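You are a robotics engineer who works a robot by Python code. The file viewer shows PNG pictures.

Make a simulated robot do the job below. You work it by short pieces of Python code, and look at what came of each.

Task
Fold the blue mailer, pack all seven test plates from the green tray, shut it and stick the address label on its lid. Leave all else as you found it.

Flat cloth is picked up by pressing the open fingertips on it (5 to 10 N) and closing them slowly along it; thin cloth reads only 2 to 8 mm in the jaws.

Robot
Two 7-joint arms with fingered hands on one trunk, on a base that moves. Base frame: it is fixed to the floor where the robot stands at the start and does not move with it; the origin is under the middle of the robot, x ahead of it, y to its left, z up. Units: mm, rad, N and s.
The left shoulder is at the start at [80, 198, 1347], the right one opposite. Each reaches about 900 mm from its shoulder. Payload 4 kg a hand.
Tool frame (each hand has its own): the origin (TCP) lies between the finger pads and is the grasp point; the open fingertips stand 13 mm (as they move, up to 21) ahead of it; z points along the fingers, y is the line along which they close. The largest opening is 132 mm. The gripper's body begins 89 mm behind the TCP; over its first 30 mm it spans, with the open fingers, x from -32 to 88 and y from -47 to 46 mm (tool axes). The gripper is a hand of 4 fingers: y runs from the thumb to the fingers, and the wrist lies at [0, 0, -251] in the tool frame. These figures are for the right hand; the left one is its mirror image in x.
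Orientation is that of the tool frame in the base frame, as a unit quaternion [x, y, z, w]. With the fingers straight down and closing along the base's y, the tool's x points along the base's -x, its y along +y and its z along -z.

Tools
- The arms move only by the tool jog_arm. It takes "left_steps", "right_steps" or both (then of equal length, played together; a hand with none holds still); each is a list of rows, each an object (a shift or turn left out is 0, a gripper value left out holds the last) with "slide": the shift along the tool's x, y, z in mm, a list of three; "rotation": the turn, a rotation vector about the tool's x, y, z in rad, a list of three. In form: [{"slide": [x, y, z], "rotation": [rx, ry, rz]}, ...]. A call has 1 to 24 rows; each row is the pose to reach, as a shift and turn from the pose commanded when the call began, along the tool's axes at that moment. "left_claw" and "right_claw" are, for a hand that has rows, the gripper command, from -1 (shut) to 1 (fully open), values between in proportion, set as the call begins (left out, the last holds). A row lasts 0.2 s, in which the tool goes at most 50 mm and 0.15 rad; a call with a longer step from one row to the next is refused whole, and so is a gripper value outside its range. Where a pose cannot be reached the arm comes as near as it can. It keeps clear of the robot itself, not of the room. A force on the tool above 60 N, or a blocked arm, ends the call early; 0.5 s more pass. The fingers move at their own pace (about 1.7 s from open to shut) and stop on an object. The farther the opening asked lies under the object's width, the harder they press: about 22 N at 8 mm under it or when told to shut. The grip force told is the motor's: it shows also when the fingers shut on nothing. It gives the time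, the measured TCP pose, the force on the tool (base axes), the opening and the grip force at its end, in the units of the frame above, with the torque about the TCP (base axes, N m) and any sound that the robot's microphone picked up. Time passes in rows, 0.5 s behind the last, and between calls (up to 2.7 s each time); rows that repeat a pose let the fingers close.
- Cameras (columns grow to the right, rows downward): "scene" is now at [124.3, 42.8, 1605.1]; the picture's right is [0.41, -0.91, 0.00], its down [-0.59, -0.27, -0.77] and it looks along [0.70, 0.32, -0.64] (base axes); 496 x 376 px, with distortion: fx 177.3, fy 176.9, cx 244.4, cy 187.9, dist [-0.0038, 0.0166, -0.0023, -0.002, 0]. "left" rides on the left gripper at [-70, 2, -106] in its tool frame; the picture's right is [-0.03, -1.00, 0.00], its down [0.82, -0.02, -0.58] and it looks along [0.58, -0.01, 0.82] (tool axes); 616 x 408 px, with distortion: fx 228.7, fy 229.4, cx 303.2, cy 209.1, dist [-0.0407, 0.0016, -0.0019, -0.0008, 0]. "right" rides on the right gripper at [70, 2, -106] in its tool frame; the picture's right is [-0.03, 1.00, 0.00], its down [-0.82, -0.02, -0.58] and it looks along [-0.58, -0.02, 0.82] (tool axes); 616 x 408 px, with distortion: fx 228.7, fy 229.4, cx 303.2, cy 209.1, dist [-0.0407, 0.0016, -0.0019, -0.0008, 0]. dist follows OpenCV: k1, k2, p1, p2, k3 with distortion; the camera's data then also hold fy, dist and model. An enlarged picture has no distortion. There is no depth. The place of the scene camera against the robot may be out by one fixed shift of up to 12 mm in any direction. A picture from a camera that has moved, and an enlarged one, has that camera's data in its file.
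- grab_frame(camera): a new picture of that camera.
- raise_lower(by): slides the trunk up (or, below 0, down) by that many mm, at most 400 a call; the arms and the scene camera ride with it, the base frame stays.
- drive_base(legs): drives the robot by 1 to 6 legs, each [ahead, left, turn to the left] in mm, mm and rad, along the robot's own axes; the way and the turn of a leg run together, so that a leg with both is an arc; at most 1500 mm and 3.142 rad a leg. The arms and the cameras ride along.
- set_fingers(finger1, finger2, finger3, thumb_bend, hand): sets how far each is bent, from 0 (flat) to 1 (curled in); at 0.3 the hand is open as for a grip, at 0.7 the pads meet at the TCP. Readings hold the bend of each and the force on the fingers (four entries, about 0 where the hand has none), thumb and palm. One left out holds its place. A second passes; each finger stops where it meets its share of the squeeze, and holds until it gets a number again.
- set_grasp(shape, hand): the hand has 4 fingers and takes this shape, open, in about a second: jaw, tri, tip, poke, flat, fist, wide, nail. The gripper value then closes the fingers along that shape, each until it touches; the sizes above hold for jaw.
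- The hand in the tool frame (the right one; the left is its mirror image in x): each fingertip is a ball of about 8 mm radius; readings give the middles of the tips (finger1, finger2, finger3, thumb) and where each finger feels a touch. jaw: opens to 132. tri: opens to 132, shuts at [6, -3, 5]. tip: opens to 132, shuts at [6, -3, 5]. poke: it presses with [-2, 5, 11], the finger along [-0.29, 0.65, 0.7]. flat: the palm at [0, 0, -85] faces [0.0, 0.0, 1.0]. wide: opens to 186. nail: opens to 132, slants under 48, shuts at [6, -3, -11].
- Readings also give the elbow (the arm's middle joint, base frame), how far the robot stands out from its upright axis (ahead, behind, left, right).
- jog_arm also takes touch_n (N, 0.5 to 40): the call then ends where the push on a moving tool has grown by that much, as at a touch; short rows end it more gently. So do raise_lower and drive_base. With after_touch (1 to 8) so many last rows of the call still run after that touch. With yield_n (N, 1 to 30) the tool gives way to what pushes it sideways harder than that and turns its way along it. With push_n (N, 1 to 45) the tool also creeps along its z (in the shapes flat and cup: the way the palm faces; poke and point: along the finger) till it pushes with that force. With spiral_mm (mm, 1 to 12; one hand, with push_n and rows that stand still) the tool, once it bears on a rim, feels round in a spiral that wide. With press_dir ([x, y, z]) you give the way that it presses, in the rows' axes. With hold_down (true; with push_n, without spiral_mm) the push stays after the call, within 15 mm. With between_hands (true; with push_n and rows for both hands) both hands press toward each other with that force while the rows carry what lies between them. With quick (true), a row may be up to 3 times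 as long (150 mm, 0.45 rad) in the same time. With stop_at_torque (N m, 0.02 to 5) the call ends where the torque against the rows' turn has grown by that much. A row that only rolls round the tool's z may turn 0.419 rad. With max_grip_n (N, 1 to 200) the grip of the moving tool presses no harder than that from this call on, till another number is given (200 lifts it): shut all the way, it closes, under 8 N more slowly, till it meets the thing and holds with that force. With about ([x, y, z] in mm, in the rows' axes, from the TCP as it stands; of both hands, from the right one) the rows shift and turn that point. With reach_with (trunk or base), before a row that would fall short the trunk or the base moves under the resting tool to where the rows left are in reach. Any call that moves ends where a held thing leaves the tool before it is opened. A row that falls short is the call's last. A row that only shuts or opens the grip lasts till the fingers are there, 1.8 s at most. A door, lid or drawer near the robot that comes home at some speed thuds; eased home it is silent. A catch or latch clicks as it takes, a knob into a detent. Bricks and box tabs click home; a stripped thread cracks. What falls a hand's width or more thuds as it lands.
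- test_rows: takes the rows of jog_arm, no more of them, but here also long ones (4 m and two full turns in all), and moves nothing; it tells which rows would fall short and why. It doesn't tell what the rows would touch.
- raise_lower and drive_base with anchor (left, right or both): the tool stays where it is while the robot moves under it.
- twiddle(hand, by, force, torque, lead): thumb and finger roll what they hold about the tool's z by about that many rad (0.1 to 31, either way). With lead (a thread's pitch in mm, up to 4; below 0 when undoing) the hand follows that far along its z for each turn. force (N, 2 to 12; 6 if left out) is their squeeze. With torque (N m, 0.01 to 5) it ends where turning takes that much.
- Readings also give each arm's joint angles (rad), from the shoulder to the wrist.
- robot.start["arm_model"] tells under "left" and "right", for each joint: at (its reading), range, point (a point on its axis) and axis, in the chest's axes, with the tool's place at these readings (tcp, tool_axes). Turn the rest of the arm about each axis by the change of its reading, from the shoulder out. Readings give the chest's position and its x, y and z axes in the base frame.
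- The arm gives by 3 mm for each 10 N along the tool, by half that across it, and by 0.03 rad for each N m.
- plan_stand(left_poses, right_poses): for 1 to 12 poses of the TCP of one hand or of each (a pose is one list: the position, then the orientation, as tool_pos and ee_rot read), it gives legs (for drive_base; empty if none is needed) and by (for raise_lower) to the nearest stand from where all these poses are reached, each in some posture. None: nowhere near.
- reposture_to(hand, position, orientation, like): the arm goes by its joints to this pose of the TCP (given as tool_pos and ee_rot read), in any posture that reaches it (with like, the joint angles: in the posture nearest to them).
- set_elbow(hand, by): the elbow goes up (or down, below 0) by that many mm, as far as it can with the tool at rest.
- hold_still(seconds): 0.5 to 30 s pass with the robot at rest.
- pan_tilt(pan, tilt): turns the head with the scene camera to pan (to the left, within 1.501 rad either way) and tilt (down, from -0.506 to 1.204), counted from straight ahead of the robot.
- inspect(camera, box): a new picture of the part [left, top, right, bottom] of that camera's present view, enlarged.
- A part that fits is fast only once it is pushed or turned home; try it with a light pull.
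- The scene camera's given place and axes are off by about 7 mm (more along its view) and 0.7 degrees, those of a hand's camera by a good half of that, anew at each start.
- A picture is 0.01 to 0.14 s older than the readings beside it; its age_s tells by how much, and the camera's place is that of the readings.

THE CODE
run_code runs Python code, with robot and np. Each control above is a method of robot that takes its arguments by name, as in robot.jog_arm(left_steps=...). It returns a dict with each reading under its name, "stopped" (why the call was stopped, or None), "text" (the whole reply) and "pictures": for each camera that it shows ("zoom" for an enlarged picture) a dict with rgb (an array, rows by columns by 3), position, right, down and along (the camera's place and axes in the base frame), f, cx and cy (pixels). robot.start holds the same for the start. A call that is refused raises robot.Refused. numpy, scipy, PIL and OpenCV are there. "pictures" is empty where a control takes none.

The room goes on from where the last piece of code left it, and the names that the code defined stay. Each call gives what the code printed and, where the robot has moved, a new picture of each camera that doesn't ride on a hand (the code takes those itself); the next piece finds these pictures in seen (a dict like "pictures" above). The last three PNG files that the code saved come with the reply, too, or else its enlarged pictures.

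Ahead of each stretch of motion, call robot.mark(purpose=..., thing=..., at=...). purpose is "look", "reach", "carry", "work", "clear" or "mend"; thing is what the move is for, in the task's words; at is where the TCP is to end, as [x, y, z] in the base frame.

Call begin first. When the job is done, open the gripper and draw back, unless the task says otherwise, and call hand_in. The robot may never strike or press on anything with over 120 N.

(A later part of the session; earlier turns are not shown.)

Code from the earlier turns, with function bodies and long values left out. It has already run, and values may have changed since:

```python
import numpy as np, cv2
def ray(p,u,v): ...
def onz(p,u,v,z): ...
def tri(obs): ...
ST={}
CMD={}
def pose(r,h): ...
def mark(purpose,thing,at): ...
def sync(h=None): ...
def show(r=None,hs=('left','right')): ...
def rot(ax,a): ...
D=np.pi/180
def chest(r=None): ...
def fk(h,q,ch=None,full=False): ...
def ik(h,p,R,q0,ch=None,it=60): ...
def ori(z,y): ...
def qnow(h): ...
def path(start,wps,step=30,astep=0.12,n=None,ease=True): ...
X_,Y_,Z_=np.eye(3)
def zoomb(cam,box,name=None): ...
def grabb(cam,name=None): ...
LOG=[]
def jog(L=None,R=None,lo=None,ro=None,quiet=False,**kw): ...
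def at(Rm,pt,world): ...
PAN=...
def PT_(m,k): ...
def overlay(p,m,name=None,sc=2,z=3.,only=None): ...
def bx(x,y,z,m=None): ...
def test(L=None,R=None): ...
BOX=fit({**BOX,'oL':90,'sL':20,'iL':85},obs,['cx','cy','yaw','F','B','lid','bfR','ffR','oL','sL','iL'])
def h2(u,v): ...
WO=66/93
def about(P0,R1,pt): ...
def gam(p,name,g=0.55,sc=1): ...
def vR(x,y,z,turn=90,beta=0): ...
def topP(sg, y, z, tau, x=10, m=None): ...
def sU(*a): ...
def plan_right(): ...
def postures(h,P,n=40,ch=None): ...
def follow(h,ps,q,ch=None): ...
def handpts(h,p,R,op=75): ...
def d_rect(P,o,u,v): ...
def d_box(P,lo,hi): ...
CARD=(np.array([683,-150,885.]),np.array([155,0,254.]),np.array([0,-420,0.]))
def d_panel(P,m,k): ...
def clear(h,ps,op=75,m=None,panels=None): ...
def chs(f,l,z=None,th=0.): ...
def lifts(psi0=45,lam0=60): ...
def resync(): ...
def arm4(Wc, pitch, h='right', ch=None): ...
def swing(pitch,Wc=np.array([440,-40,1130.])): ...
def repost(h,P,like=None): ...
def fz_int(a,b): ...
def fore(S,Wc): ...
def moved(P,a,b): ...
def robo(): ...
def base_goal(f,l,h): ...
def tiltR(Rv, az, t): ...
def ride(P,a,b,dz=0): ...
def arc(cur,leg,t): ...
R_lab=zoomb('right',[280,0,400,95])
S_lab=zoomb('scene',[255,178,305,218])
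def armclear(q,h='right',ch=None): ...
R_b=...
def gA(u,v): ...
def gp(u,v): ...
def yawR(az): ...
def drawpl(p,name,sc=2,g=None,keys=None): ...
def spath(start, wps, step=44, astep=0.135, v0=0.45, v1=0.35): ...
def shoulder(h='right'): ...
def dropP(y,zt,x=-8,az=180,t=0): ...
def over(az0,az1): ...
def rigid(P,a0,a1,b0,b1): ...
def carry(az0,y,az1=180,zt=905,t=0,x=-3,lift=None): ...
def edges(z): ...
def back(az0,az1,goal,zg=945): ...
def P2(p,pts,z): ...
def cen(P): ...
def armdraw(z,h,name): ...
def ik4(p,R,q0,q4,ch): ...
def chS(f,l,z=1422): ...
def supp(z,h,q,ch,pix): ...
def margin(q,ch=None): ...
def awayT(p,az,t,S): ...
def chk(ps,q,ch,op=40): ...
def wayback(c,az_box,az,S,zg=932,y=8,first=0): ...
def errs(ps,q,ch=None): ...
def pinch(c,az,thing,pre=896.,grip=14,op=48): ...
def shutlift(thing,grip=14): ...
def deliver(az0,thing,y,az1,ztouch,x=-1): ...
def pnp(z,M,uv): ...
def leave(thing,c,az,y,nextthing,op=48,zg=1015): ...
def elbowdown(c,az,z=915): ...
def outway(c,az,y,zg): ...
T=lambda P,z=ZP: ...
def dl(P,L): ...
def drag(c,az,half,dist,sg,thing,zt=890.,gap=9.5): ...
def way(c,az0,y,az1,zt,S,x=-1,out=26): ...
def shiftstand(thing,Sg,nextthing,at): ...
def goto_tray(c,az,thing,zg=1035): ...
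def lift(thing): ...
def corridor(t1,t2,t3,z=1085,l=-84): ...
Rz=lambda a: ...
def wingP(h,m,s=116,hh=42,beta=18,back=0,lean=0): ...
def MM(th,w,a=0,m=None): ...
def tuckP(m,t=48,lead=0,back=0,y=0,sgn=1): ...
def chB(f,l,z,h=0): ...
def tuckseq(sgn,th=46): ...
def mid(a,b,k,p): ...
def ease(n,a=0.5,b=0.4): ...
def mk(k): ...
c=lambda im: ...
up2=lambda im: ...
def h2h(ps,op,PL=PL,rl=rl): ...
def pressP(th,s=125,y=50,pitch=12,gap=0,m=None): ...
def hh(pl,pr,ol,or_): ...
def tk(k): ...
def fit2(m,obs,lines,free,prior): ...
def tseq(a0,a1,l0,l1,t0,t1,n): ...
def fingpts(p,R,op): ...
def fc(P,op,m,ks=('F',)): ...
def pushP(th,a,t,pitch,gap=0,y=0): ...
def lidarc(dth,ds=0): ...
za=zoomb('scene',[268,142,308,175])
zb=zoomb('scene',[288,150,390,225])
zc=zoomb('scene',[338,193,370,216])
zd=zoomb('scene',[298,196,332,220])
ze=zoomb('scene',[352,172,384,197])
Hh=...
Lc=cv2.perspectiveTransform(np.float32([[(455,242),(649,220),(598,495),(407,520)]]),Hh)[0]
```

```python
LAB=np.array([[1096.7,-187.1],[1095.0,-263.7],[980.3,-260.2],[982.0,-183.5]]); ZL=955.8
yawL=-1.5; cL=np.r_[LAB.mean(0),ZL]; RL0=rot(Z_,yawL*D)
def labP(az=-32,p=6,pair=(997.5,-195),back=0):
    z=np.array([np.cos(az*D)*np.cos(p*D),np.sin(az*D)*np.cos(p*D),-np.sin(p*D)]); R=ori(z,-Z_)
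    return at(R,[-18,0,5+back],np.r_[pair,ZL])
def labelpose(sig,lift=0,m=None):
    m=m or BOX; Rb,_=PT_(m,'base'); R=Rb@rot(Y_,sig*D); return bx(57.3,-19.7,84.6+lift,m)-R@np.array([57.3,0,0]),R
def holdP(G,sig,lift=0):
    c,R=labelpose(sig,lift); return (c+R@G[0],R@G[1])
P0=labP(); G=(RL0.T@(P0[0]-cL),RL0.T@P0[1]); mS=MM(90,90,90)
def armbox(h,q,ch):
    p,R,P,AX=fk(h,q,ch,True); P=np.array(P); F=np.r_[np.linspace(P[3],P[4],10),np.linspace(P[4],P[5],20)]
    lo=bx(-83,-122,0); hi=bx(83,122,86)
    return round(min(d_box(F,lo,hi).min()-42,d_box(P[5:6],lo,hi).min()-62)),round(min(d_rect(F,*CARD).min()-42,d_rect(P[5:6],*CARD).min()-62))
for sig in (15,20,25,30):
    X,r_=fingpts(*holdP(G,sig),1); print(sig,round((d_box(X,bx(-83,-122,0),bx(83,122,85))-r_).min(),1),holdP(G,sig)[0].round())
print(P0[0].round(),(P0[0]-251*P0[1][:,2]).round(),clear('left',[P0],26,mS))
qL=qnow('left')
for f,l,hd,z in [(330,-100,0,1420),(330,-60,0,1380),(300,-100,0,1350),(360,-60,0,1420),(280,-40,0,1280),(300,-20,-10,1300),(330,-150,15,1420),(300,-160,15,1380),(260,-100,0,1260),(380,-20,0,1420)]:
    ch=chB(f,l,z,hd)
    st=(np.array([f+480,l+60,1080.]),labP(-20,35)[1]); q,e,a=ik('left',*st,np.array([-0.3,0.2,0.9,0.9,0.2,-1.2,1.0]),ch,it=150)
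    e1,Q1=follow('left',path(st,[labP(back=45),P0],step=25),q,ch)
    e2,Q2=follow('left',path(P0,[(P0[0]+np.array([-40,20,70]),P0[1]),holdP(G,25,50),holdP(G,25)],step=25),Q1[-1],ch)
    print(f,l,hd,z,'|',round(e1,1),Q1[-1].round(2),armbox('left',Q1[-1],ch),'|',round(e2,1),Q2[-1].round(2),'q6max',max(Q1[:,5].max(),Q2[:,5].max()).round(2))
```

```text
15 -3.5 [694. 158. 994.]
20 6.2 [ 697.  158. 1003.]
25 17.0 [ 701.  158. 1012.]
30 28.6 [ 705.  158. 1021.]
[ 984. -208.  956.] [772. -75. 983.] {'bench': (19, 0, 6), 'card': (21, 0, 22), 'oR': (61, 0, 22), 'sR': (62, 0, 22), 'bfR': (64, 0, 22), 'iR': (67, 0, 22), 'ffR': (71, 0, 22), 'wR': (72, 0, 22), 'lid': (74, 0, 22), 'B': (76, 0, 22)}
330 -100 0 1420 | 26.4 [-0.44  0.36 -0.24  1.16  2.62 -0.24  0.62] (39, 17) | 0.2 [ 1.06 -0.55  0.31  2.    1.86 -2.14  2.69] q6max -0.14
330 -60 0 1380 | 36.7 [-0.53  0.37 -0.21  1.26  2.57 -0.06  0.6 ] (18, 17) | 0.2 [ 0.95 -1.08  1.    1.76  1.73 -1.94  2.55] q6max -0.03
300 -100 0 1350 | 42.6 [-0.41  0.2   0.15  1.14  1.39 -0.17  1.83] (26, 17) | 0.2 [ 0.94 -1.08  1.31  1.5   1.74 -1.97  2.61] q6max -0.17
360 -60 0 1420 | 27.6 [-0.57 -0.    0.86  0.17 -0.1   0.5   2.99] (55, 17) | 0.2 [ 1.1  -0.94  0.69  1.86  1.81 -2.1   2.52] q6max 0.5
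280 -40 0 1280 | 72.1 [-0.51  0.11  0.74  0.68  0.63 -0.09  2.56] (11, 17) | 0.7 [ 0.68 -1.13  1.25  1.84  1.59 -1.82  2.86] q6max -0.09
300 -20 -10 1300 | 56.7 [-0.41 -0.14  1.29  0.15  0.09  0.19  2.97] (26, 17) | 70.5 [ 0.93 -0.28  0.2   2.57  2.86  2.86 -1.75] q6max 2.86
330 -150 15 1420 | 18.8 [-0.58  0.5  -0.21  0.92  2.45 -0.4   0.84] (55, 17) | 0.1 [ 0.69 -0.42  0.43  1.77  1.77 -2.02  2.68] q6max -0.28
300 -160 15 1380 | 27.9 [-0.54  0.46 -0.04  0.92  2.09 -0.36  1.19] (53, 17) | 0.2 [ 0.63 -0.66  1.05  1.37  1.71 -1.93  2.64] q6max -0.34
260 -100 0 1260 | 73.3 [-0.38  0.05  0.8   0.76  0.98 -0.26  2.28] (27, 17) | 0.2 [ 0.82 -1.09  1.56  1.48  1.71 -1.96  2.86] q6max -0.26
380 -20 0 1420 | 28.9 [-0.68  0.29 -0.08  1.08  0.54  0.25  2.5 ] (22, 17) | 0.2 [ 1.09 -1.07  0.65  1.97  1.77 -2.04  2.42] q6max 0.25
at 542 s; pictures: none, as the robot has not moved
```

```python
P0=labP(-32,4); G=(RL0.T@(P0[0]-cL),RL0.T@P0[1]); Wp=P0[0]-251*P0[1][:,2]; print(Wp.round(),clear('left',[P0],26,mS))
ch0=chest()
for f,l,hd,z in [(400,57,0,1420),(410,30,0,1420),(400,0,0,1420),(420,0,0,1420),(390,90,-15,1420),(380,120,-25,1420),(400,110,-25,1420),(370,150,-35,1420),(390,150,-35,1420),(300,-250,0,1420),(320,-300,10,1420)]:
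    ch=chB(f,l,z,hd); Sx=ch[0]+ch[1]@np.array([78,196,0.])
    Qs=[q for q in postures('left',P0,14,ch) if q[5]<0 and 0.25<q[3]<0.95]
    Qs.sort(key=lambda q:abs(q[3]-0.55))
    print(f,l,hd,z,'d',round(np.linalg.norm(Sx-Wp)),[(q.round(2).tolist(),armbox('left',q,ch)) for q in Qs[:1]])
e,Q=follow('left',path(CMD['left'],[(np.array([730,190,1080.]),CMD['left'][1]),holdP(G,25,60),holdP(G,25)],step=25),qnow('left')); print(e,Q[-1].round(2),Q[:,5].max(),Q[:,6].min(),Q[:,6].max())
```

```text
[771. -75. 974.] {'bench': (17, 0, 6), 'card': (23, 0, 22), 'oR': (59, 0, 22), 'sR': (61, 0, 22), 'bfR': (62, 0, 22), 'iR': (66, 0, 22), 'ffR': (68, 0, 22), 'wR': (71, 0, 22), 'lid': (72, 0, 22), 'B': (75, 0, 22)}
400 57 0 1420 d 626 [([-0.85, 0.36, 0.25, 0.49, -2.35, -0.57, -0.42], (30, 19))]
410 30 0 1420 d 607 [([-0.82, 0.18, 0.36, 0.62, -2.34, -0.5, -0.48], (24, 19))]
400 0 0 1420 d 598 [([-0.75, 0.05, 0.7, 0.31, -2.57, -0.55, -0.23], (37, 19))]
420 0 0 1420 d 588 [([-0.79, 0.09, 0.28, 0.87, -2.32, -0.4, -0.57], (16, 19))]
390 90 -15 1420 d 612 []
380 120 -25 1420 d 608 [([-0.53, 0.22, 0.25, 0.71, -2.04, -0.59, -0.7], (17, 19))]
400 110 -25 1420 d 595 [([-0.56, 0.08, 0.43, 0.68, -2.0, -0.61, -0.72], (16, 19))]
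370 150 -35 1420 d 604 [([-0.38, 0.15, 0.38, 0.63, -2.02, -0.63, -0.69], (18, 19))]
390 150 -35 1420 d 597 [([-0.43, 0.04, 0.72, 0.3, -2.07, -0.74, -0.55], (28, 19))]
300 -250 0 1420 d 594 [([-0.05, 0.02, 0.66, 0.42, 2.37, -0.73, 1.01], (54, 19))]
320 -300 10 1420 d 604 [([-0.13, 0.21, 0.19, 0.81, 2.15, -0.76, 1.25], (54, 19))]
9.92611916096633 [-0.31 -0.09 -0.21  2.16  0.57 -0.93 -3.  ] -0.9255158755293833 -3.00197 -0.3994334720650442
at 542 s; pictures: none, as the robot has not moved
```

```python
sync(); f0,l0,h0=robo(); A0=(f0,l0,h0); A1=(398,62,0.0); A2=(205,255,0.0)
def chA(a,z=1405): return chB(a[0],a[1],z,np.degrees(a[2]))
C1=(np.array([905,-112,1040.]),labP(-32,4)[1]); C0=ride(C1,A1,A0); C2=ride(C1,A1,A2); print(C0[0].round(),C2[0].round())
p0,R0=CMD['left']
def sim(h,ps,q,ch,op=26):
    e,Q=follow(h,ps,q,ch); dq=np.abs(np.diff(np.vstack([q,Q]),axis=0)).max(0)
    print(h,'n',len(ps),'err',round(e,1),'end',Q[-1].round(2),'q6max',Q[:,5].max().round(2),'q7',Q[:,6].min().round(2),Q[:,6].max().round(2),'dq',dq.max().round(2),'arm',np.min([armbox(h,q_,ch) for q_ in Q],0),{k:v[:2] for k,v in clear(h,ps,op,mS,['lid','F','oR','oL']).items() if v[0]<35}); return Q[-1]
for k,pp in ((0.45,[735,110,1065]),(0.6,[730,80,1060])):
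    pl=spath(CMD['left'],[(p0+np.array([-8,-3,35.]),R0),mid(CMD['left'],C0,k,pp),C0],step=40,astep=0.135)
    q=sim('left',pl,qnow('left'),None)
print([armbox('left',q,chA((A0[0]+k*(A1[0]-A0[0]),A0[1]+k*(A1[1]-A0[1]),0))) for k in np.linspace(0,1,6)],clear('left',[ride(C0,A0,(A0[0]+k*(A1[0]-A0[0]),A0[1]+k*(A1[1]-A0[1]),0)) for k in np.linspace(0,1,12)],26,mS,['lid']))
q=sim('left',spath(C1,[(np.array([935,-165,980.]),C1[1]),labP(-32,4,back=32),P0],step=25),q,chA(A1))
q=sim('left',spath(P0,[(P0[0]+np.array([-15,5,30.]),P0[1]),C1],step=25),q,chA(A1))
q=sim('left',spath(C2,[holdP(G,22,45),holdP(G,22)],step=25),q,chA(A2),1)
PK=(np.array([f0+295,l0-495,1030.]),tiltR(yawR(130),-55,8))
pr=spath(CMD['right'],[(CMD['right'][0]+np.array([-25,-90,25.]),mid(CMD['right'],PK,0.25,[0,0,0])[1]),PK],step=46,astep=0.135)
sim('right',pr,qnow('right'),None); print(clear('right',[ride(PK,A0,A1)],3,mS,['lid']),hh(pl,pr,26,3))
```

```text
[ 680.  -12. 1040.] [ 712.   81. 1040.]
left n 20 err 0.0 end [-0.84 -0.33  0.53  1.36 -1.24 -0.34 -1.72] q6max -0.34 q7 -1.73 -0.59 dq 0.13 arm [155 308] {'lid': (19, 0), 'F': (28, 19), 'oR': (28, 19)}
left n 20 err 0.0 end [-0.84 -0.32  0.53  1.37 -1.24 -0.34 -1.72] q6max -0.34 q7 -1.73 -0.59 dq 0.13 arm [155 308] {'lid': (19, 0), 'F': (28, 19), 'oR': (28, 19)}
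[(153, 317), (112, 277), (75, 237), (44, 198), (27, 160), (28, 125)] {'lid': (36, 1, 6), 'card': (47, 11, 18)}
left n 8 err 0.3 end [-0.85  0.48 -0.13  0.88 -2.19 -0.46 -0.66] q6max -0.34 q7 -1.69 -0.66 dq 0.2 arm [-1 19] {'bench': (17, 6), 'oR': (19, 2), 'card': (23, 7), 'lid': (28, 2), 'F': (33, 1)}
left n 9 err 0.2 end [-0.84 -0.29  0.45  1.44 -1.14 -0.34 -1.82] q6max -0.34 q7 -1.82 -0.78 dq 0.25 arm [17 17] {'card': (15, 4), 'bench': (26, 0)}
left n 8 err 0.1 end [-0.66 -0.79  1.12  1.23 -0.07 -0.47 -2.6 ] q6max -0.34 q7 -2.61 -1.93 dq 0.3 arm [131 388] {'F': (13, 7), 'lid': (19, 7)}
right n 15 err 0.2 end [ 0.95 -0.61  1.37  1.28  0.93 -2.44 -2.28] q6max -1.19 q7 -2.35 -1.22 dq 0.27 arm [231 345] {'F': (30, 0)}
{'card': (44, 0, 0)} [71, 82, 83, 97, 113, 134, 121, 114, 119, 139, 172, 213, 261, 302, 321, 316, 309, 301, 295, 293]
at 542 s; pictures: none, as the robot has not moved
```

```python
def camat(t,h='right',ref=None):
    r_=[x for x in LOG if abs(x['time']-t)<0.06][0]; ref=grabb(h); p0,R0=pose(ST,h); p1,R1=pose(r_,h); M=R1@R0.T
    c=dict(ref); c['position']=p1+M@(ref['position']-p0)
    for k in ('right','down','along'): c[k]=M@ref[k]
    return c
cw=camat(502.1); 
print('gusset foot',onz(cw,*h2(250,257),883).round(),'foot corner',onz(cw,*h2(355,259),883).round(),'gusset at card bottom',onz(cw,*h2(120,125),883).round())
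c2=camat(504.8); print('gusset foot',onz(c2,*h2(176,160),883).round(),'foot corner',onz(c2,*h2(298,147),883).round())
c3=camat(366.5); print('right gusset foot',onz(c3,*h2(225,128),883).round(),'corner',onz(c3,*h2(320,298),883).round())
g0=onz(cw,*h2(250,257),883)
for c,uv in ((cw,(135,362)),(c2,(178,365))):
    o,d=ray(c,*h2(*uv)); print((o+d*(g0[1]-o[1])/d[1]).round())
```

```text
gusset foot [ 864. -238.  883.] foot corner [ 874. -156.  883.] gusset at card bottom [ 759. -233.  883.]
gusset foot [ 869. -242.  883.] foot corner [ 872. -153.  883.]
right gusset foot [ 854. -491.  883.] corner [ 865. -574.  883.]
[ 828. -238. 1000.]
[ 827. -238. 1013.]
at 542 s; pictures: none, as the robot has not moved
```

```python
def labP(az=-38,p=4,pair=(997.5,-198),back=0):
    z=np.array([np.cos(az*D)*np.cos(p*D),np.sin(az*D)*np.cos(p*D),-np.sin(p*D)]); R=ori(z,Z_)
    return at(R,[18,0,5+back],np.r_[pair,ZL])
P0=labP(); G=(RL0.T@(P0[0]-cL),RL0.T@P0[1]); print(P0[0].round(),(P0[0]+P0[1]@np.array([-70,2,-106])).round(),(P0[0]-251*P0[1][:,2]).round())
GUS=np.array([[a+t*(b-a) for t in np.linspace(0,1,30)] for a,b in [(np.array([866,-240,883.]),np.array([808,-240,1080.])),(np.array([820,-240,883.]),np.array([780,-240,1030.]))]]).reshape(-1,3)
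def gus(ps,op=26): return min(round((np.linalg.norm(handpts('left',p,R,op)[0][:,None]-GUS[None],axis=2).min(1)-handpts('left',p,R,op)[1]).min()) for p,R in ps)
def disp(ps,op=26):
    o=[]
    for P in ps:
        X,r_=fingpts(*P,op); o.append(round(min((d_box(X,[1006.5,-273,950],[1020,-172,955])-r_).min(),(d_box(X,[1018,-283,880],[1123,-165,953])-r_).min()),1))
    return o
A1=(284,-186,0.0); C1=(np.array([885,-55,1070.]),P0[1]); C0=ride(C1,A1,A0); print(C0[0].round())
p0,R0=CMD['left']
pl=spath(CMD['left'],[(p0+np.array([-6,3,35.]),R0),mid(CMD['left'],C0,0.55,[780,250,1068]),C0],step=40,astep=0.135)
q=sim('left',pl,qnow('left'),None)
ap=spath(C1,[(np.array([925,-135,990.]),P0[1]),labP(back=36)],step=36); q=sim('left',ap+[P0],q,chA(A1)); print(gus(ap+[P0]),disp(ap[-2:]+[P0]),disp([P0],0))
bk=spath(P0,[(P0[0]+np.array([-15,5,30.]),P0[1]),(np.array([900,-60,1050.]),P0[1]),(np.array([800,70,1062.]),holdP(G,10)[1]),holdP(G,22,40),holdP(G,22)],step=36)
q=sim('left',bk,q,chA(A1),1); print(gus(bk))
for sig in (18,20,22,25):
    X,r_=fingpts(*holdP(G,sig),1); print(sig,round((d_box(X,bx(-83,-122,0),bx(83,122,85))-r_).min(),1),holdP(G,sig)[0].round())
def pinP(x,y,gap=0,az=48,pitch=40):
    R=tiltR(yawR(az+90),az,pitch); return at(R,[18,0,5],bx(x,y,84.8+8.6+gap))
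PK=(np.array([f0+395,l0-125,1015.]),rot(Y_,-62*D)@ori(-Z_,[-1,0,0]))
pr=spath(CMD['right'],[PK],step=36,astep=0.135); qr=sim('right',pr,qnow('right'),None,3); PK1=ride(PK,A0,A1); print(clear('right',[PK1],3,mS,['lid']),hh(pl,pr,26,3))
w=[mid(PK1,pinP(40,-25),0.6,[690,-40,1060]),pinP(40,-25,gap=45),pinP(40,-25)]
p2=spath(PK1,w,step=44); sim('right',p2,qr,chA(A1),3); print(hh([holdP(G,22)],p2,1,3), min(hh(bk+ap,[PK1],26,3)))
```

```text
[ 982. -209.  956.] [ 856. -199.  966.] [785. -55. 974.]
[ 771.  294. 1070.]
left n 15 err 0.0 end [ 0.27 -0.43  0.84  1.18  1.76 -1.09 -1.2 ] q6max -1.09 q7 -1.2 -0.57 dq 0.13 arm [159 310] {'lid': (19, 0)}
left n 8 err 0.2 end [-0.15  0.23  0.27  0.71  2.19 -0.66 -1.96] q6max -0.66 q7 -1.96 -1.23 dq 0.18 arm [-14  42] {'oR': (-7, 3), 'lid': (-2, 3), 'bench': (17, 7), 'F': (22, 3), 'card': (25, 3)}
21 [np.float64(37.2), np.float64(32.5), np.float64(10.2)] [np.float64(1.7)]
left n 17 err 0.2 end [ 1.09 -0.56  1.07  1.06  1.97 -2.2  -0.63] q6max -0.62 q7 -1.86 -0.5 dq 0.17 arm [24 38] {'F': (9, 16), 'card': (11, 3), 'lid': (15, 16), 'oR': (31, 3), 'bench': (32, 0)}
22
18 -2.2 [ 695.  156. 1000.]
20 2.2 [ 696.  156. 1004.]
22 5.9 [ 697.  156. 1007.]
25 12.4 [ 700.  156. 1013.]
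right n 6 err 0.1 end [-0.65 -1.07  0.61  2.05 -0.59 -0.94 -1.89] q6max -0.94 q7 -1.89 -1.22 dq 0.19 arm [233 390] {}
{'card': (59, 0, 4)} [76, 105, 130, 158, 189, 206, 213, 219, 224, 228, 232, 235, 237, 238, 238]
right n 15 err 0.1 end [-0.91  0.36  0.56  0.79  0.27 -1.19 -1.16] q6max -1.1 q7 -1.81 -1.11 dq 0.19 arm [154 172] {'lid': (1, 14)}
[383, 354, 319, 286, 245, 204, 164, 127, 93, 67, 38, 31, 31, 13, 5] 154
at 542 s; pictures: none, as the robot has not moved
```

```python
import inspect as _i
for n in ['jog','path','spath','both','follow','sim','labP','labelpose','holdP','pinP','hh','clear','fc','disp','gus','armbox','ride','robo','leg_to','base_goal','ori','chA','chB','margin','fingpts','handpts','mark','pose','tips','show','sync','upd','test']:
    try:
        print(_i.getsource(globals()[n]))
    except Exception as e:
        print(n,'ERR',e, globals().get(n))
```

```text
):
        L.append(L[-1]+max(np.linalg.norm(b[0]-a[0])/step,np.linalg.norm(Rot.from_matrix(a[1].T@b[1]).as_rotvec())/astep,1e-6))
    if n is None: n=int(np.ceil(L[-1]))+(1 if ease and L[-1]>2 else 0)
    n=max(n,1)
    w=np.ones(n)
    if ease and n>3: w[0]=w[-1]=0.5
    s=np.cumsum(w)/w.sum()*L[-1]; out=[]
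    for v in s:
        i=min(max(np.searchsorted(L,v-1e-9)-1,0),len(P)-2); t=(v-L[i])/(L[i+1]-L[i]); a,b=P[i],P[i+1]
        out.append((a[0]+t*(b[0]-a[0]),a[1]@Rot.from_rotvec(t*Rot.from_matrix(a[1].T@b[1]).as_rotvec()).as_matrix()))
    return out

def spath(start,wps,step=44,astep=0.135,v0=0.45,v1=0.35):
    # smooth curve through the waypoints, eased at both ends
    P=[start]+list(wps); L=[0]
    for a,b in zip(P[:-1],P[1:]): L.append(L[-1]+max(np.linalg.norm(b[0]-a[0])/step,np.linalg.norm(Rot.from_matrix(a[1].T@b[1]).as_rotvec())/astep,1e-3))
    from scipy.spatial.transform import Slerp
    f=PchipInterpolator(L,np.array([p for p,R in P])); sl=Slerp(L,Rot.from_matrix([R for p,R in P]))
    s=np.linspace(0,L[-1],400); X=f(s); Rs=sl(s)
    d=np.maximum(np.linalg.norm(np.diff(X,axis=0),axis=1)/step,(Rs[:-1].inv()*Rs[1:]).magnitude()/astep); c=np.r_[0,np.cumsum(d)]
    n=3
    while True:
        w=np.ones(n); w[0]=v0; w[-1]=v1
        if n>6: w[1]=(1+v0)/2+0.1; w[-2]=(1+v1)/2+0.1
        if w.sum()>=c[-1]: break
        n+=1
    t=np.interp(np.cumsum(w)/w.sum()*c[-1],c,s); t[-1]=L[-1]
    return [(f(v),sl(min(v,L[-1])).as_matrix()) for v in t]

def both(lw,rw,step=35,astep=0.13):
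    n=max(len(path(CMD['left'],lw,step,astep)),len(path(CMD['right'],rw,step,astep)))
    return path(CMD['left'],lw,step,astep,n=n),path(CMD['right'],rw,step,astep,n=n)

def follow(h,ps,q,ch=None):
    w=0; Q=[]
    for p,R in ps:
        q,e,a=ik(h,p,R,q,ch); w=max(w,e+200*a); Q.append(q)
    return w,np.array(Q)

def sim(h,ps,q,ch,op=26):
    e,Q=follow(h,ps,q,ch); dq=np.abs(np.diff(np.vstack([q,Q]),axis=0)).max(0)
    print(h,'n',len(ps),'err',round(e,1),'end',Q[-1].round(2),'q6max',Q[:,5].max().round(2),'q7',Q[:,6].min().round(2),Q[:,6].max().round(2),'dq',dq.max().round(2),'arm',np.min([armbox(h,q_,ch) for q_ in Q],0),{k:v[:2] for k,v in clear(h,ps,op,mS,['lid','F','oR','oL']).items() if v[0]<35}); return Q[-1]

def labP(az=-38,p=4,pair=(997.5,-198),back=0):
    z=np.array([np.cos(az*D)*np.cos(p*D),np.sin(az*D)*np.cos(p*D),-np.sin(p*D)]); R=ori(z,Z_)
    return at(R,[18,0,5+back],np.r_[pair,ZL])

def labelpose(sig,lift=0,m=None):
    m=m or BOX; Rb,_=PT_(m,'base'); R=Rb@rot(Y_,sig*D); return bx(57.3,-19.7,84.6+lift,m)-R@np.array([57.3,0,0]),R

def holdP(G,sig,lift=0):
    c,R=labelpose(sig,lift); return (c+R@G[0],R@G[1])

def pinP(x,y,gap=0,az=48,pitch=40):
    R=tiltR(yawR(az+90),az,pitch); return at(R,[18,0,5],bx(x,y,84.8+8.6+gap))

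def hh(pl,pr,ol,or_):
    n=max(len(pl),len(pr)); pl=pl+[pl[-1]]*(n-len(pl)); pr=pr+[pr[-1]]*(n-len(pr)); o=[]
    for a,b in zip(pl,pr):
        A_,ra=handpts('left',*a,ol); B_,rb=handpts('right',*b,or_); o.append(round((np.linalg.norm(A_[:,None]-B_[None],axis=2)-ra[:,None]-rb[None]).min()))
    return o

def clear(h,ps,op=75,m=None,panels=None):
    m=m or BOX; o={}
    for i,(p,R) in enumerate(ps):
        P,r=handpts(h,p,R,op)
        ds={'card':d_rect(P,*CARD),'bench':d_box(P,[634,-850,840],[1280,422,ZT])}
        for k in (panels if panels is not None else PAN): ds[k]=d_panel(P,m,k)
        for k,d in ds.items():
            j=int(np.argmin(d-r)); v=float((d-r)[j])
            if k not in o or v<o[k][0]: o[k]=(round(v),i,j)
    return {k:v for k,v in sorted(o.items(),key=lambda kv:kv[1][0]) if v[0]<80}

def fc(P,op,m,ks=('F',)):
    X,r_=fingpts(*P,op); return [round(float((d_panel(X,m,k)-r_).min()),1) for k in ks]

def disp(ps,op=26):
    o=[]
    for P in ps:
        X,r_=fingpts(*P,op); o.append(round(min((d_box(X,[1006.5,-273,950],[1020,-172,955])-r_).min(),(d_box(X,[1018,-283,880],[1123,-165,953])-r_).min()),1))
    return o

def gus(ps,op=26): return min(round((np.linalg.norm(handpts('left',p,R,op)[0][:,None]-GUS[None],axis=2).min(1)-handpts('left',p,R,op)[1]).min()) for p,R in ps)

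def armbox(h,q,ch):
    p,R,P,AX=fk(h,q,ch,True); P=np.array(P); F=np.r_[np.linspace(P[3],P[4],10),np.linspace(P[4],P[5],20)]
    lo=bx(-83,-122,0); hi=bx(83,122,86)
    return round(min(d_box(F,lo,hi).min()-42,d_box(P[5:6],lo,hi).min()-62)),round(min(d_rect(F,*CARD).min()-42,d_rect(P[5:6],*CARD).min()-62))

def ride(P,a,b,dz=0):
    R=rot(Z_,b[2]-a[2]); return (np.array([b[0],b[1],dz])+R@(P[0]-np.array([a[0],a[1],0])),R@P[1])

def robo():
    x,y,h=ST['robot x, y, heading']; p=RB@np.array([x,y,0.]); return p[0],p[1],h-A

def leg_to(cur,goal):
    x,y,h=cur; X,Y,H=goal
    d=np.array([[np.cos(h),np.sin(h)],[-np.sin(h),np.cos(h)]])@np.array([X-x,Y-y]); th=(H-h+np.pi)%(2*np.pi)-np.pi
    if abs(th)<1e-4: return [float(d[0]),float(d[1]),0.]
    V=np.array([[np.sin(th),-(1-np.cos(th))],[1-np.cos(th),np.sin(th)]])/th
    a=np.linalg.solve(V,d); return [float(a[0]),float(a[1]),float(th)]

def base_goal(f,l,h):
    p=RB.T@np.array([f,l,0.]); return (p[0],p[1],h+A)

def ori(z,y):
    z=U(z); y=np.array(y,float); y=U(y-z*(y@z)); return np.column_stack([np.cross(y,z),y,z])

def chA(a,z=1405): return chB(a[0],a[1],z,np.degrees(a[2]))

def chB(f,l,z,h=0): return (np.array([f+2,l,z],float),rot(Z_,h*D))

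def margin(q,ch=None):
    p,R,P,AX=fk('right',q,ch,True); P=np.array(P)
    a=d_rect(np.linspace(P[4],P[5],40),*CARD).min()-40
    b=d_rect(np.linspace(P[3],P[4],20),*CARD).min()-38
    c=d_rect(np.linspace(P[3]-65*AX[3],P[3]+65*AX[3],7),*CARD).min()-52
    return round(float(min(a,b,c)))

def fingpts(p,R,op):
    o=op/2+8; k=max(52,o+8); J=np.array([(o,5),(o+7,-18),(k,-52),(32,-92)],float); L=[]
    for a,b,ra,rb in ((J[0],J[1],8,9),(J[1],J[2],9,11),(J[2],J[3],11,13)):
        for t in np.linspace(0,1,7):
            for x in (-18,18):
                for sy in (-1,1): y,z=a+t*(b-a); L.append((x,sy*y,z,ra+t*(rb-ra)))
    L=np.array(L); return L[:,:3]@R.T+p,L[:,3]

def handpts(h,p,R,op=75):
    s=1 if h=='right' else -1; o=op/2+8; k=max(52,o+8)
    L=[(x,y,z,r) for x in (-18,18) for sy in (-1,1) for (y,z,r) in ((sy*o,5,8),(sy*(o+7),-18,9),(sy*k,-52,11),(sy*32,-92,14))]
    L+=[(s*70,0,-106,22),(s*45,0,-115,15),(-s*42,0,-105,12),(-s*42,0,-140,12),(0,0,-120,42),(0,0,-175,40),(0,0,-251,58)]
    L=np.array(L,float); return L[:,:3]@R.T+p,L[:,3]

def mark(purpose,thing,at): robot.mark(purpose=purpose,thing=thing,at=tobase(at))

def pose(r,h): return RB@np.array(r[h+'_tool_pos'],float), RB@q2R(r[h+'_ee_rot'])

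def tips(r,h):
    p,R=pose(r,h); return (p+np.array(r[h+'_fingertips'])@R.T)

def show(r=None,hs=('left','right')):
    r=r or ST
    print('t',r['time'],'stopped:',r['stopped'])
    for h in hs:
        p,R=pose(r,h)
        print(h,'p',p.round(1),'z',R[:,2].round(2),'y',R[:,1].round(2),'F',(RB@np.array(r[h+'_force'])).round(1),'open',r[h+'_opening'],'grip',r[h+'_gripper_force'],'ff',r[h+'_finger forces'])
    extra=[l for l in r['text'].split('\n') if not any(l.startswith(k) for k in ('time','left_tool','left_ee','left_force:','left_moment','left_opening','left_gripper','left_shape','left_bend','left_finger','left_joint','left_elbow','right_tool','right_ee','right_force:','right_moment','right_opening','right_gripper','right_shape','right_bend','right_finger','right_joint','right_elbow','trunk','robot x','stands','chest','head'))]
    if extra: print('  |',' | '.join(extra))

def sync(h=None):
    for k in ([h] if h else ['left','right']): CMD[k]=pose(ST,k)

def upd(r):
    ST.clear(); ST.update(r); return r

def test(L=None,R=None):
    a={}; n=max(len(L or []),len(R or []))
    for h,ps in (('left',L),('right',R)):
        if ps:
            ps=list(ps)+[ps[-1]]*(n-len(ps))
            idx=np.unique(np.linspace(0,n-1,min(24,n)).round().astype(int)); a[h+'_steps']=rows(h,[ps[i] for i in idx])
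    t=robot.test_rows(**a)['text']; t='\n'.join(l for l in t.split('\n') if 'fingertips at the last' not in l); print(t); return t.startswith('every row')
at 542 s; pictures: none, as the robot has not moved
```

```python
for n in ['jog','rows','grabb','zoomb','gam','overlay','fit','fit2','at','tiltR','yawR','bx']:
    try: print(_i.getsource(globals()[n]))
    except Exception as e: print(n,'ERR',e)
show(); print(BOX)
s=grabb('scene'); gam(s,'s0.png',1.0,2)
print(P2(s,np.array([[1040,-225,955.]])) if callable(P2) else P2)
```

```text
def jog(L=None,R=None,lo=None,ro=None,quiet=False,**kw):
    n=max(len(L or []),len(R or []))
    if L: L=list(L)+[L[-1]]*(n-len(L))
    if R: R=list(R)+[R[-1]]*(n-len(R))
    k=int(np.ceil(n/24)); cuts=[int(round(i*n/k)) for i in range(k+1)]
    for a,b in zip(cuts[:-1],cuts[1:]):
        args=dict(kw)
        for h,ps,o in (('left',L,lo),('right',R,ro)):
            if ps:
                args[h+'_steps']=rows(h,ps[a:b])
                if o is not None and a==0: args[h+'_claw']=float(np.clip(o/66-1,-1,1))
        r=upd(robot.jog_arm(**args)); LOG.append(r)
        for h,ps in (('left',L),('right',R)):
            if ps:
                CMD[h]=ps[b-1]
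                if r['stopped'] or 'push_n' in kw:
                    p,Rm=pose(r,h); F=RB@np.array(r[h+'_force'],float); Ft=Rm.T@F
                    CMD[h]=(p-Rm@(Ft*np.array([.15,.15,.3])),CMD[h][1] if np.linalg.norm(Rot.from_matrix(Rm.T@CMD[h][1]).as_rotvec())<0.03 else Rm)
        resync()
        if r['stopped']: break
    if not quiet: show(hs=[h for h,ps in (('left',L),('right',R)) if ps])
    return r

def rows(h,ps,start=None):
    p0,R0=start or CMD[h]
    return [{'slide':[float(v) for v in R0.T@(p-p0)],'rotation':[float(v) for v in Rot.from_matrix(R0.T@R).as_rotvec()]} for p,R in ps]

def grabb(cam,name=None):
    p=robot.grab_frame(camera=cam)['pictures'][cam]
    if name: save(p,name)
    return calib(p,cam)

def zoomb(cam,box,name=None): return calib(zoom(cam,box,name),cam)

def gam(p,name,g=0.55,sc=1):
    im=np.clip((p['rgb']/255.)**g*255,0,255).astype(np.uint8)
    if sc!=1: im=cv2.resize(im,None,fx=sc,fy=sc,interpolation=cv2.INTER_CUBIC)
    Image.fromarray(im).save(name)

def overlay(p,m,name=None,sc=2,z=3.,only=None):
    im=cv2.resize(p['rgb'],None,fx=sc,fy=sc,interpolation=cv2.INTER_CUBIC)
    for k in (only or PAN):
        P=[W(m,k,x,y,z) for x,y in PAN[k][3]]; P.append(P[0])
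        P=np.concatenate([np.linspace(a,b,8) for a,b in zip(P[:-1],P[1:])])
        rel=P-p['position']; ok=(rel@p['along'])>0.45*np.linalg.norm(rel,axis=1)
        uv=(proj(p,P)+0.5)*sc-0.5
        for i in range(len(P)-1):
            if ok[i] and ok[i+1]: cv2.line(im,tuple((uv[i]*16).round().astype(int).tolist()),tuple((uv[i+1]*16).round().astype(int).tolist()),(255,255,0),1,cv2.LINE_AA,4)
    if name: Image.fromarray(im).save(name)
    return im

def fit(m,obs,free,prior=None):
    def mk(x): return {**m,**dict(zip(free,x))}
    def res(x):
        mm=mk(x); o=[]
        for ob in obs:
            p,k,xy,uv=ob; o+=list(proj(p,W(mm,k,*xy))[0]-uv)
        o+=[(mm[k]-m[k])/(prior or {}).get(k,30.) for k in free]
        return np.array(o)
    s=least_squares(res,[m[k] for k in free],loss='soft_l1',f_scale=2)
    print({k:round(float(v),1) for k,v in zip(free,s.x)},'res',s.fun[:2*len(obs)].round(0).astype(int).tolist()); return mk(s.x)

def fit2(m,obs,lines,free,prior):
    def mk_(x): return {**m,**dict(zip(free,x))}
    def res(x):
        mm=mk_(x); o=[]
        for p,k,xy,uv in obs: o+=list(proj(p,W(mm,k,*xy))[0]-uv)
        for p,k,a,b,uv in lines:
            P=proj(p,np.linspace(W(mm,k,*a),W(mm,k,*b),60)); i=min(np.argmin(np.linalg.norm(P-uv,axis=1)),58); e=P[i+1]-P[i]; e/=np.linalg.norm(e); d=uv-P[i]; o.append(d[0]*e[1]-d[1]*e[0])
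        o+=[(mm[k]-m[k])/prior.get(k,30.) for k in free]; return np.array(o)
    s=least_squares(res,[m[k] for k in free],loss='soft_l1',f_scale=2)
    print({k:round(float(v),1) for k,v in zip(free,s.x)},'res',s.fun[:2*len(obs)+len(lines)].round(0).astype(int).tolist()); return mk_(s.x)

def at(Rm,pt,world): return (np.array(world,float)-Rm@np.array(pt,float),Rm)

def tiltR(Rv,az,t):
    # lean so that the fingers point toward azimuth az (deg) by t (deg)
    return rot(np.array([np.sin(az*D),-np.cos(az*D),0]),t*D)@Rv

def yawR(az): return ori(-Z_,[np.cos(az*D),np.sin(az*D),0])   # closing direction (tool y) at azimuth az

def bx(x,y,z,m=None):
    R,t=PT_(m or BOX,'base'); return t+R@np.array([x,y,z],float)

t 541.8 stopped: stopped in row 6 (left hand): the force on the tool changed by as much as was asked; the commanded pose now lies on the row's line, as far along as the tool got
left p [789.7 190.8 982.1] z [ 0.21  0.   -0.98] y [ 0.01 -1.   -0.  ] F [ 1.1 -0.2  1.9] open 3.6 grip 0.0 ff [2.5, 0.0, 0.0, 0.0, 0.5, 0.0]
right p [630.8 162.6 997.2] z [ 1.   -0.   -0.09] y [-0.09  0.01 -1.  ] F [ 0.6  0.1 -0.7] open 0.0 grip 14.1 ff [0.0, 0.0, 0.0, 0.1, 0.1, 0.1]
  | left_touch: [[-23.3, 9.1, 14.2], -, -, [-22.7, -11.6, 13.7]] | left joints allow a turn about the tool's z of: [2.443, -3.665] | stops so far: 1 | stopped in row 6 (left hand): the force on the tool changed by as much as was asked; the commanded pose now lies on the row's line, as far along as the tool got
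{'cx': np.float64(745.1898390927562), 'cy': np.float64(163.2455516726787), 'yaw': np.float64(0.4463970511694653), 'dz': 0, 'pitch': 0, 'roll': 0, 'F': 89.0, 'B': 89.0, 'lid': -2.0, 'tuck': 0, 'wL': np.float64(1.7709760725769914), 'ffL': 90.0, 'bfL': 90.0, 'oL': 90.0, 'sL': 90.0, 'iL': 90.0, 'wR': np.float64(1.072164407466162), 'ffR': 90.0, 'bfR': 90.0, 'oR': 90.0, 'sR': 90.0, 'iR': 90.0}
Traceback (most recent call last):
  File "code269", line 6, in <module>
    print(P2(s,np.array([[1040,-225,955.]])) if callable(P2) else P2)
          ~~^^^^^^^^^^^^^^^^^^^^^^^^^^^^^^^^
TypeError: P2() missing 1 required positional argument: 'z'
at 542 s; pictures: s0.png
```

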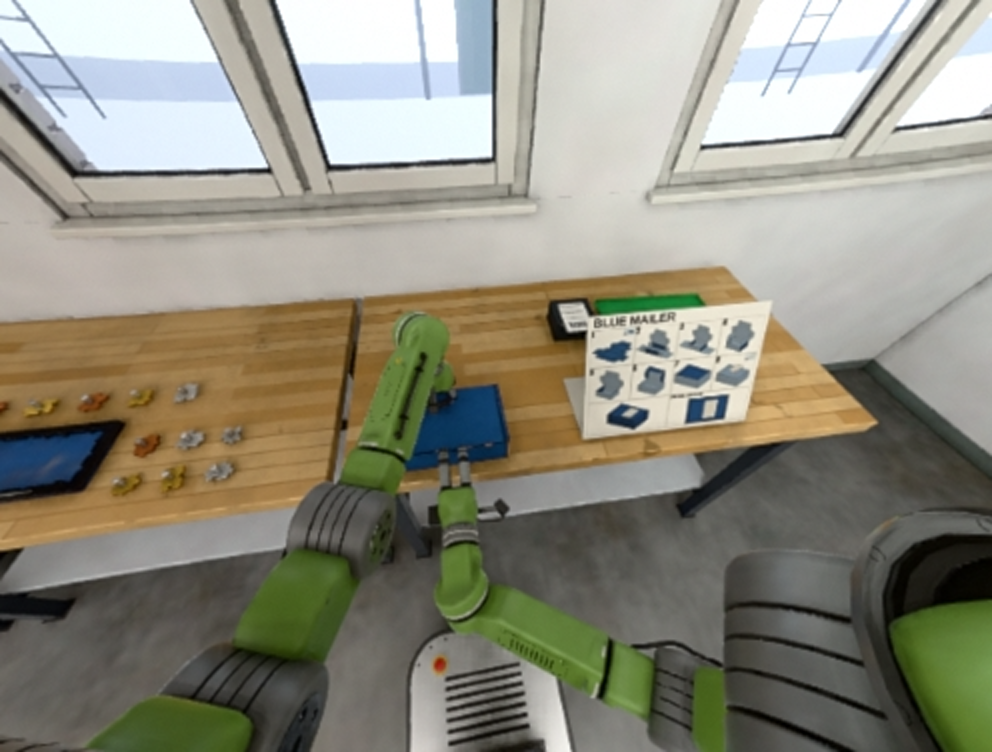

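```python
z1=zoomb('scene',[285,185,385,225],'z1.png')
z2=zoomb('scene',[265,140,310,180],'z2.png')
z3=zoomb('scene',[195,180,265,240],'z3.png')
```

```text
at 542 s; pictures: z1.png, z2.png, z3.png
```

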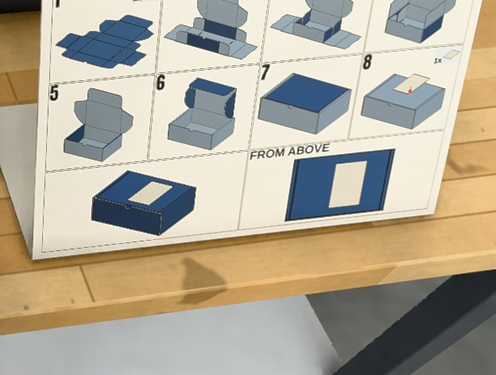

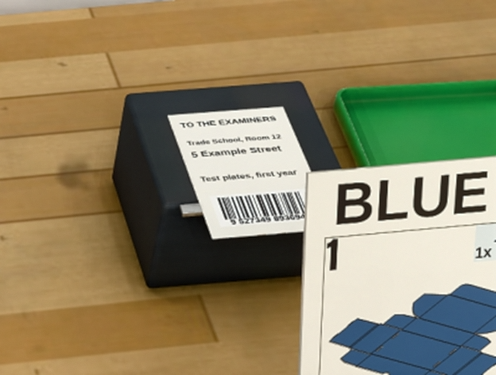

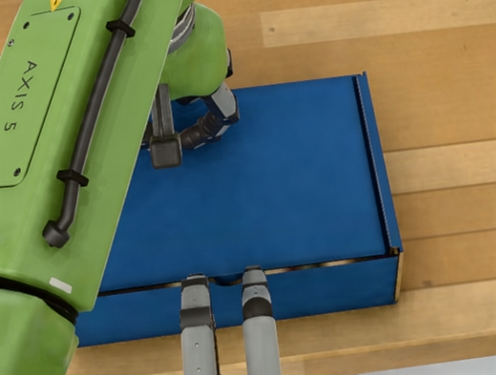

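```python
for n in ['A0','A1','C0','C1','PK','PK1','P0','G','WO']:
    v=globals().get(n); print(n, (v[0].round(1),v[1].round(2).tolist()) if isinstance(v,tuple) and hasattr(v[0],'round') and np.ndim(v[0])==1 else v)
print(len(pl),len(pr)); print([p.round(0).tolist() for p,R in pl]); print([p.round(0).tolist() for p,R in pr])
print(CMD['left'][0],CMD['right'][0], qnow('left'), qnow('right'))
test(pl,pr)
print(hh(pl,pr,26,0))
```

```text
A0 (np.float64(171.2053211735637), np.float64(156.385510843738), 0.01100000000000001)
A1 (284, -186, 0.0)
C0 (array([ 770.7,  294. , 1070. ]), [[0.61, 0.06, 0.79], [0.79, -0.04, -0.61], [0.0, 1.0, -0.07]])
C1 (array([ 885.,  -55., 1070.]), [[0.62, 0.05, 0.79], [0.79, -0.04, -0.61], [0.0, 1.0, -0.07]])
PK (array([ 566.2,   31.4, 1015. ]), [[0.0, -0.47, 0.88], [-1.0, 0.0, 0.0], [0.0, -0.88, -0.47]])
PK1 (array([ 677.6, -315.3, 1015. ]), [[-0.01, -0.47, 0.88], [-1.0, 0.01, -0.01], [0.0, -0.88, -0.47]])
P0 (array([ 982.5, -209.1,  956.1]), [[0.62, 0.05, 0.79], [0.79, -0.04, -0.61], [0.0, 1.0, -0.07]])
G (array([-56.4,  13. ,   0.3]), [[0.59, 0.06, 0.8], [0.8, -0.04, -0.59], [0.0, 1.0, -0.07]])
WO 0.7096774193548387
15 6
[[787.0, 192.0, 999.0], [783.0, 195.0, 1022.0], [782.0, 201.0, 1035.0], [782.0, 209.0, 1046.0], [782.0, 218.0, 1054.0], [781.0, 227.0, 1061.0], [781.0, 237.0, 1065.0], [780.0, 246.0, 1067.0], [780.0, 254.0, 1068.0], [778.0, 262.0, 1069.0], [777.0, 270.0, 1069.0], [775.0, 278.0, 1070.0], [773.0, 285.0, 1070.0], [771.0, 291.0, 1070.0], [771.0, 294.0, 1070.0]]
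[[625.0, 150.0, 999.0], [611.0, 123.0, 1003.0], [598.0, 96.0, 1006.0], [584.0, 68.0, 1010.0], [571.0, 41.0, 1014.0], [566.0, 31.0, 1015.0]]
[789.72820282 190.77700507 982.1       ] [630.83979706 162.61436113 997.2       ] [-0.337  0.237  0.89   0.628  0.534 -1.89  -0.632] [-1.    -0.489  0.384  1.557 -1.218 -1.176 -1.157]
every row is in reach
[77, 106, 130, 158, 189, 206, 213, 219, 224, 228, 232, 235, 237, 239, 239]
at 542 s; pictures: scene
```

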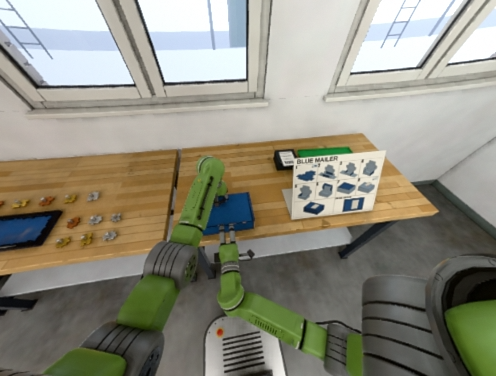

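```python
chS=chA(A1)
qL=follow('left',pl,qnow('left'),chest() if False else None)[1][-1]
print(qL.round(2))
R0=P0[1]
def rep(ps,q,op=26):
    q2=sim('left',ps,q,chS,op); print('   gus',gus(ps,op),'disp',min(disp(ps,op)),{k:v for k,v in clear('left',ps,op,mS,['lid','oR']).items()}); return q2
for W_ in ([(945,-130,1052),(957,-178,1005),(957,-189,962)],[(950,-130,1050),(962,-178,1000),(957,-189,962)],[(955,-140,1045),(961,-180,995),(957,-189,960)]):
    ap=spath(C1,[(np.array(w,float),R0) for w in W_],step=35)
    rep(ap,qL)
print([p.round(0).tolist() for p,R in ap])
```

```text
[ 0.27 -0.43  0.84  1.18  1.76 -1.09 -1.2 ]
left n 8 err 0.1 end [-0.11  0.07  0.36  0.85  2.07 -0.67 -1.82] q6max -0.67 q7 -1.82 -1.19 dq 0.16 arm [14 54] {'card': (15, 3), 'oR': (20, 7), 'bench': (23, 7), 'lid': (33, 7)}
   gus 40 disp 27.6 {'card': (15, 3, 16), 'oR': (20, 7, 22), 'bench': (23, 7, 2), 'lid': (33, 7, 22)}
left n 8 err 0.1 end [-0.11  0.07  0.36  0.85  2.07 -0.67 -1.82] q6max -0.67 q7 -1.82 -1.19 dq 0.16 arm [14 54] {'card': (19, 3), 'oR': (20, 7), 'bench': (23, 7), 'lid': (33, 7)}
   gus 40 disp 25.4 {'card': (19, 3, 16), 'oR': (20, 7, 22), 'bench': (23, 7, 2), 'lid': (33, 7, 22)}
left n 8 err 0.1 end [-0.11  0.08  0.35  0.85  2.08 -0.68 -1.83] q6max -0.67 q7 -1.83 -1.19 dq 0.16 arm [14 55] {'card': (20, 3), 'oR': (20, 7), 'bench': (21, 7), 'lid': (33, 7)}
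   gus 40 disp 25.7 {'card': (20, 3, 16), 'oR': (20, 7, 22), 'bench': (21, 7, 2), 'lid': (33, 7, 22)}
[[896.0, -65.0, 1070.0], [917.0, -84.0, 1067.0], [939.0, -109.0, 1059.0], [954.0, -136.0, 1047.0], [959.0, -162.0, 1025.0], [961.0, -179.0, 997.0], [959.0, -187.0, 972.0], [957.0, -189.0, 960.0]]
at 542 s; pictures: none, as the robot has not moved
```

```python
mark('clear','blue mailer',C0[0])
jog(L=pl,R=pr,lo=26*WO)
print(qnow('left'),qnow('right'))
z3=zoomb('scene',[195,180,265,240],'z3.png')
```

```text
t 545.6 stopped: None
left p [ 767.1  294.5 1067.6] z [ 0.79 -0.61 -0.07] y [ 0.06 -0.04  1.  ] F [-0.5  0.  -0.6] open 25.3 grip 0.1 ff [0.0, 0.0, 0.0, 0.1, 0.0, 0.1]
right p [ 564.3   32.3 1016. ] z [ 0.88  0.   -0.47] y [-0.47  0.   -0.88] F [ 1.  -0.   0.1] open 0.0 grip 13.7 ff [0.1, 0.0, 0.0, 0.0, 0.0, 0.0]
  | left joints allow a turn about the tool's z of: [1.92, -4.538] | right joints allow a turn about the tool's z of: [4.887, -1.047] | stops so far: 1
[ 0.269 -0.449  0.843  1.204  1.759 -1.093 -1.187] [-0.661 -1.047  0.565  2.094 -0.576 -0.97  -1.888]
at 546 s; pictures: scene, z3.png
```

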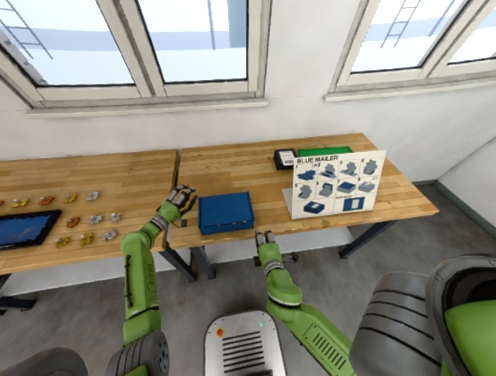

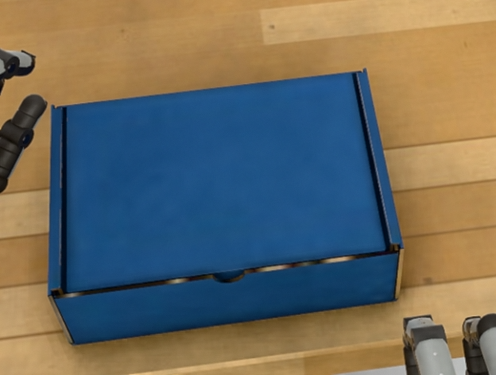

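```python
sync()
overlay(z3,mS,'o1.png',sc=2,only=['lid','F','sR','sL','oR'])
l0=grabb('left'); overlay(l0,mS,'o2.png',sc=1.5,only=['lid','F','oL'])
r0=grabb('right'); overlay(r0,mS,'o3.png',sc=1.5,only=['lid','F','oR'])
print({k:PAN[k][3] for k in ['lid','F','sR','sL','oR']})
```

```text
{'lid': [(160.5, -108.5), (315.5, -108.5), (315.5, 108.5), (160.5, 108.5)], 'F': [(-79.5, -118), (-159.8, -117.5), (-159.8, -11), (-149, 0), (-159.8, 11), (-159.8, 117.5), (-79.5, 118)], 'sR': [(-76.5, -201.5), (76.5, -201.5), (76.5, -208), (-76.5, -208)], 'sL': [(-76.5, 201.5), (76.5, 201.5), (76.5, 208), (-76.5, 208)], 'oR': [(-79.5, -120), (79.5, -120), (79.5, -201.5), (-79.5, -201.5)]}
at 546 s; pictures: o1.png, o2.png, o3.png
```

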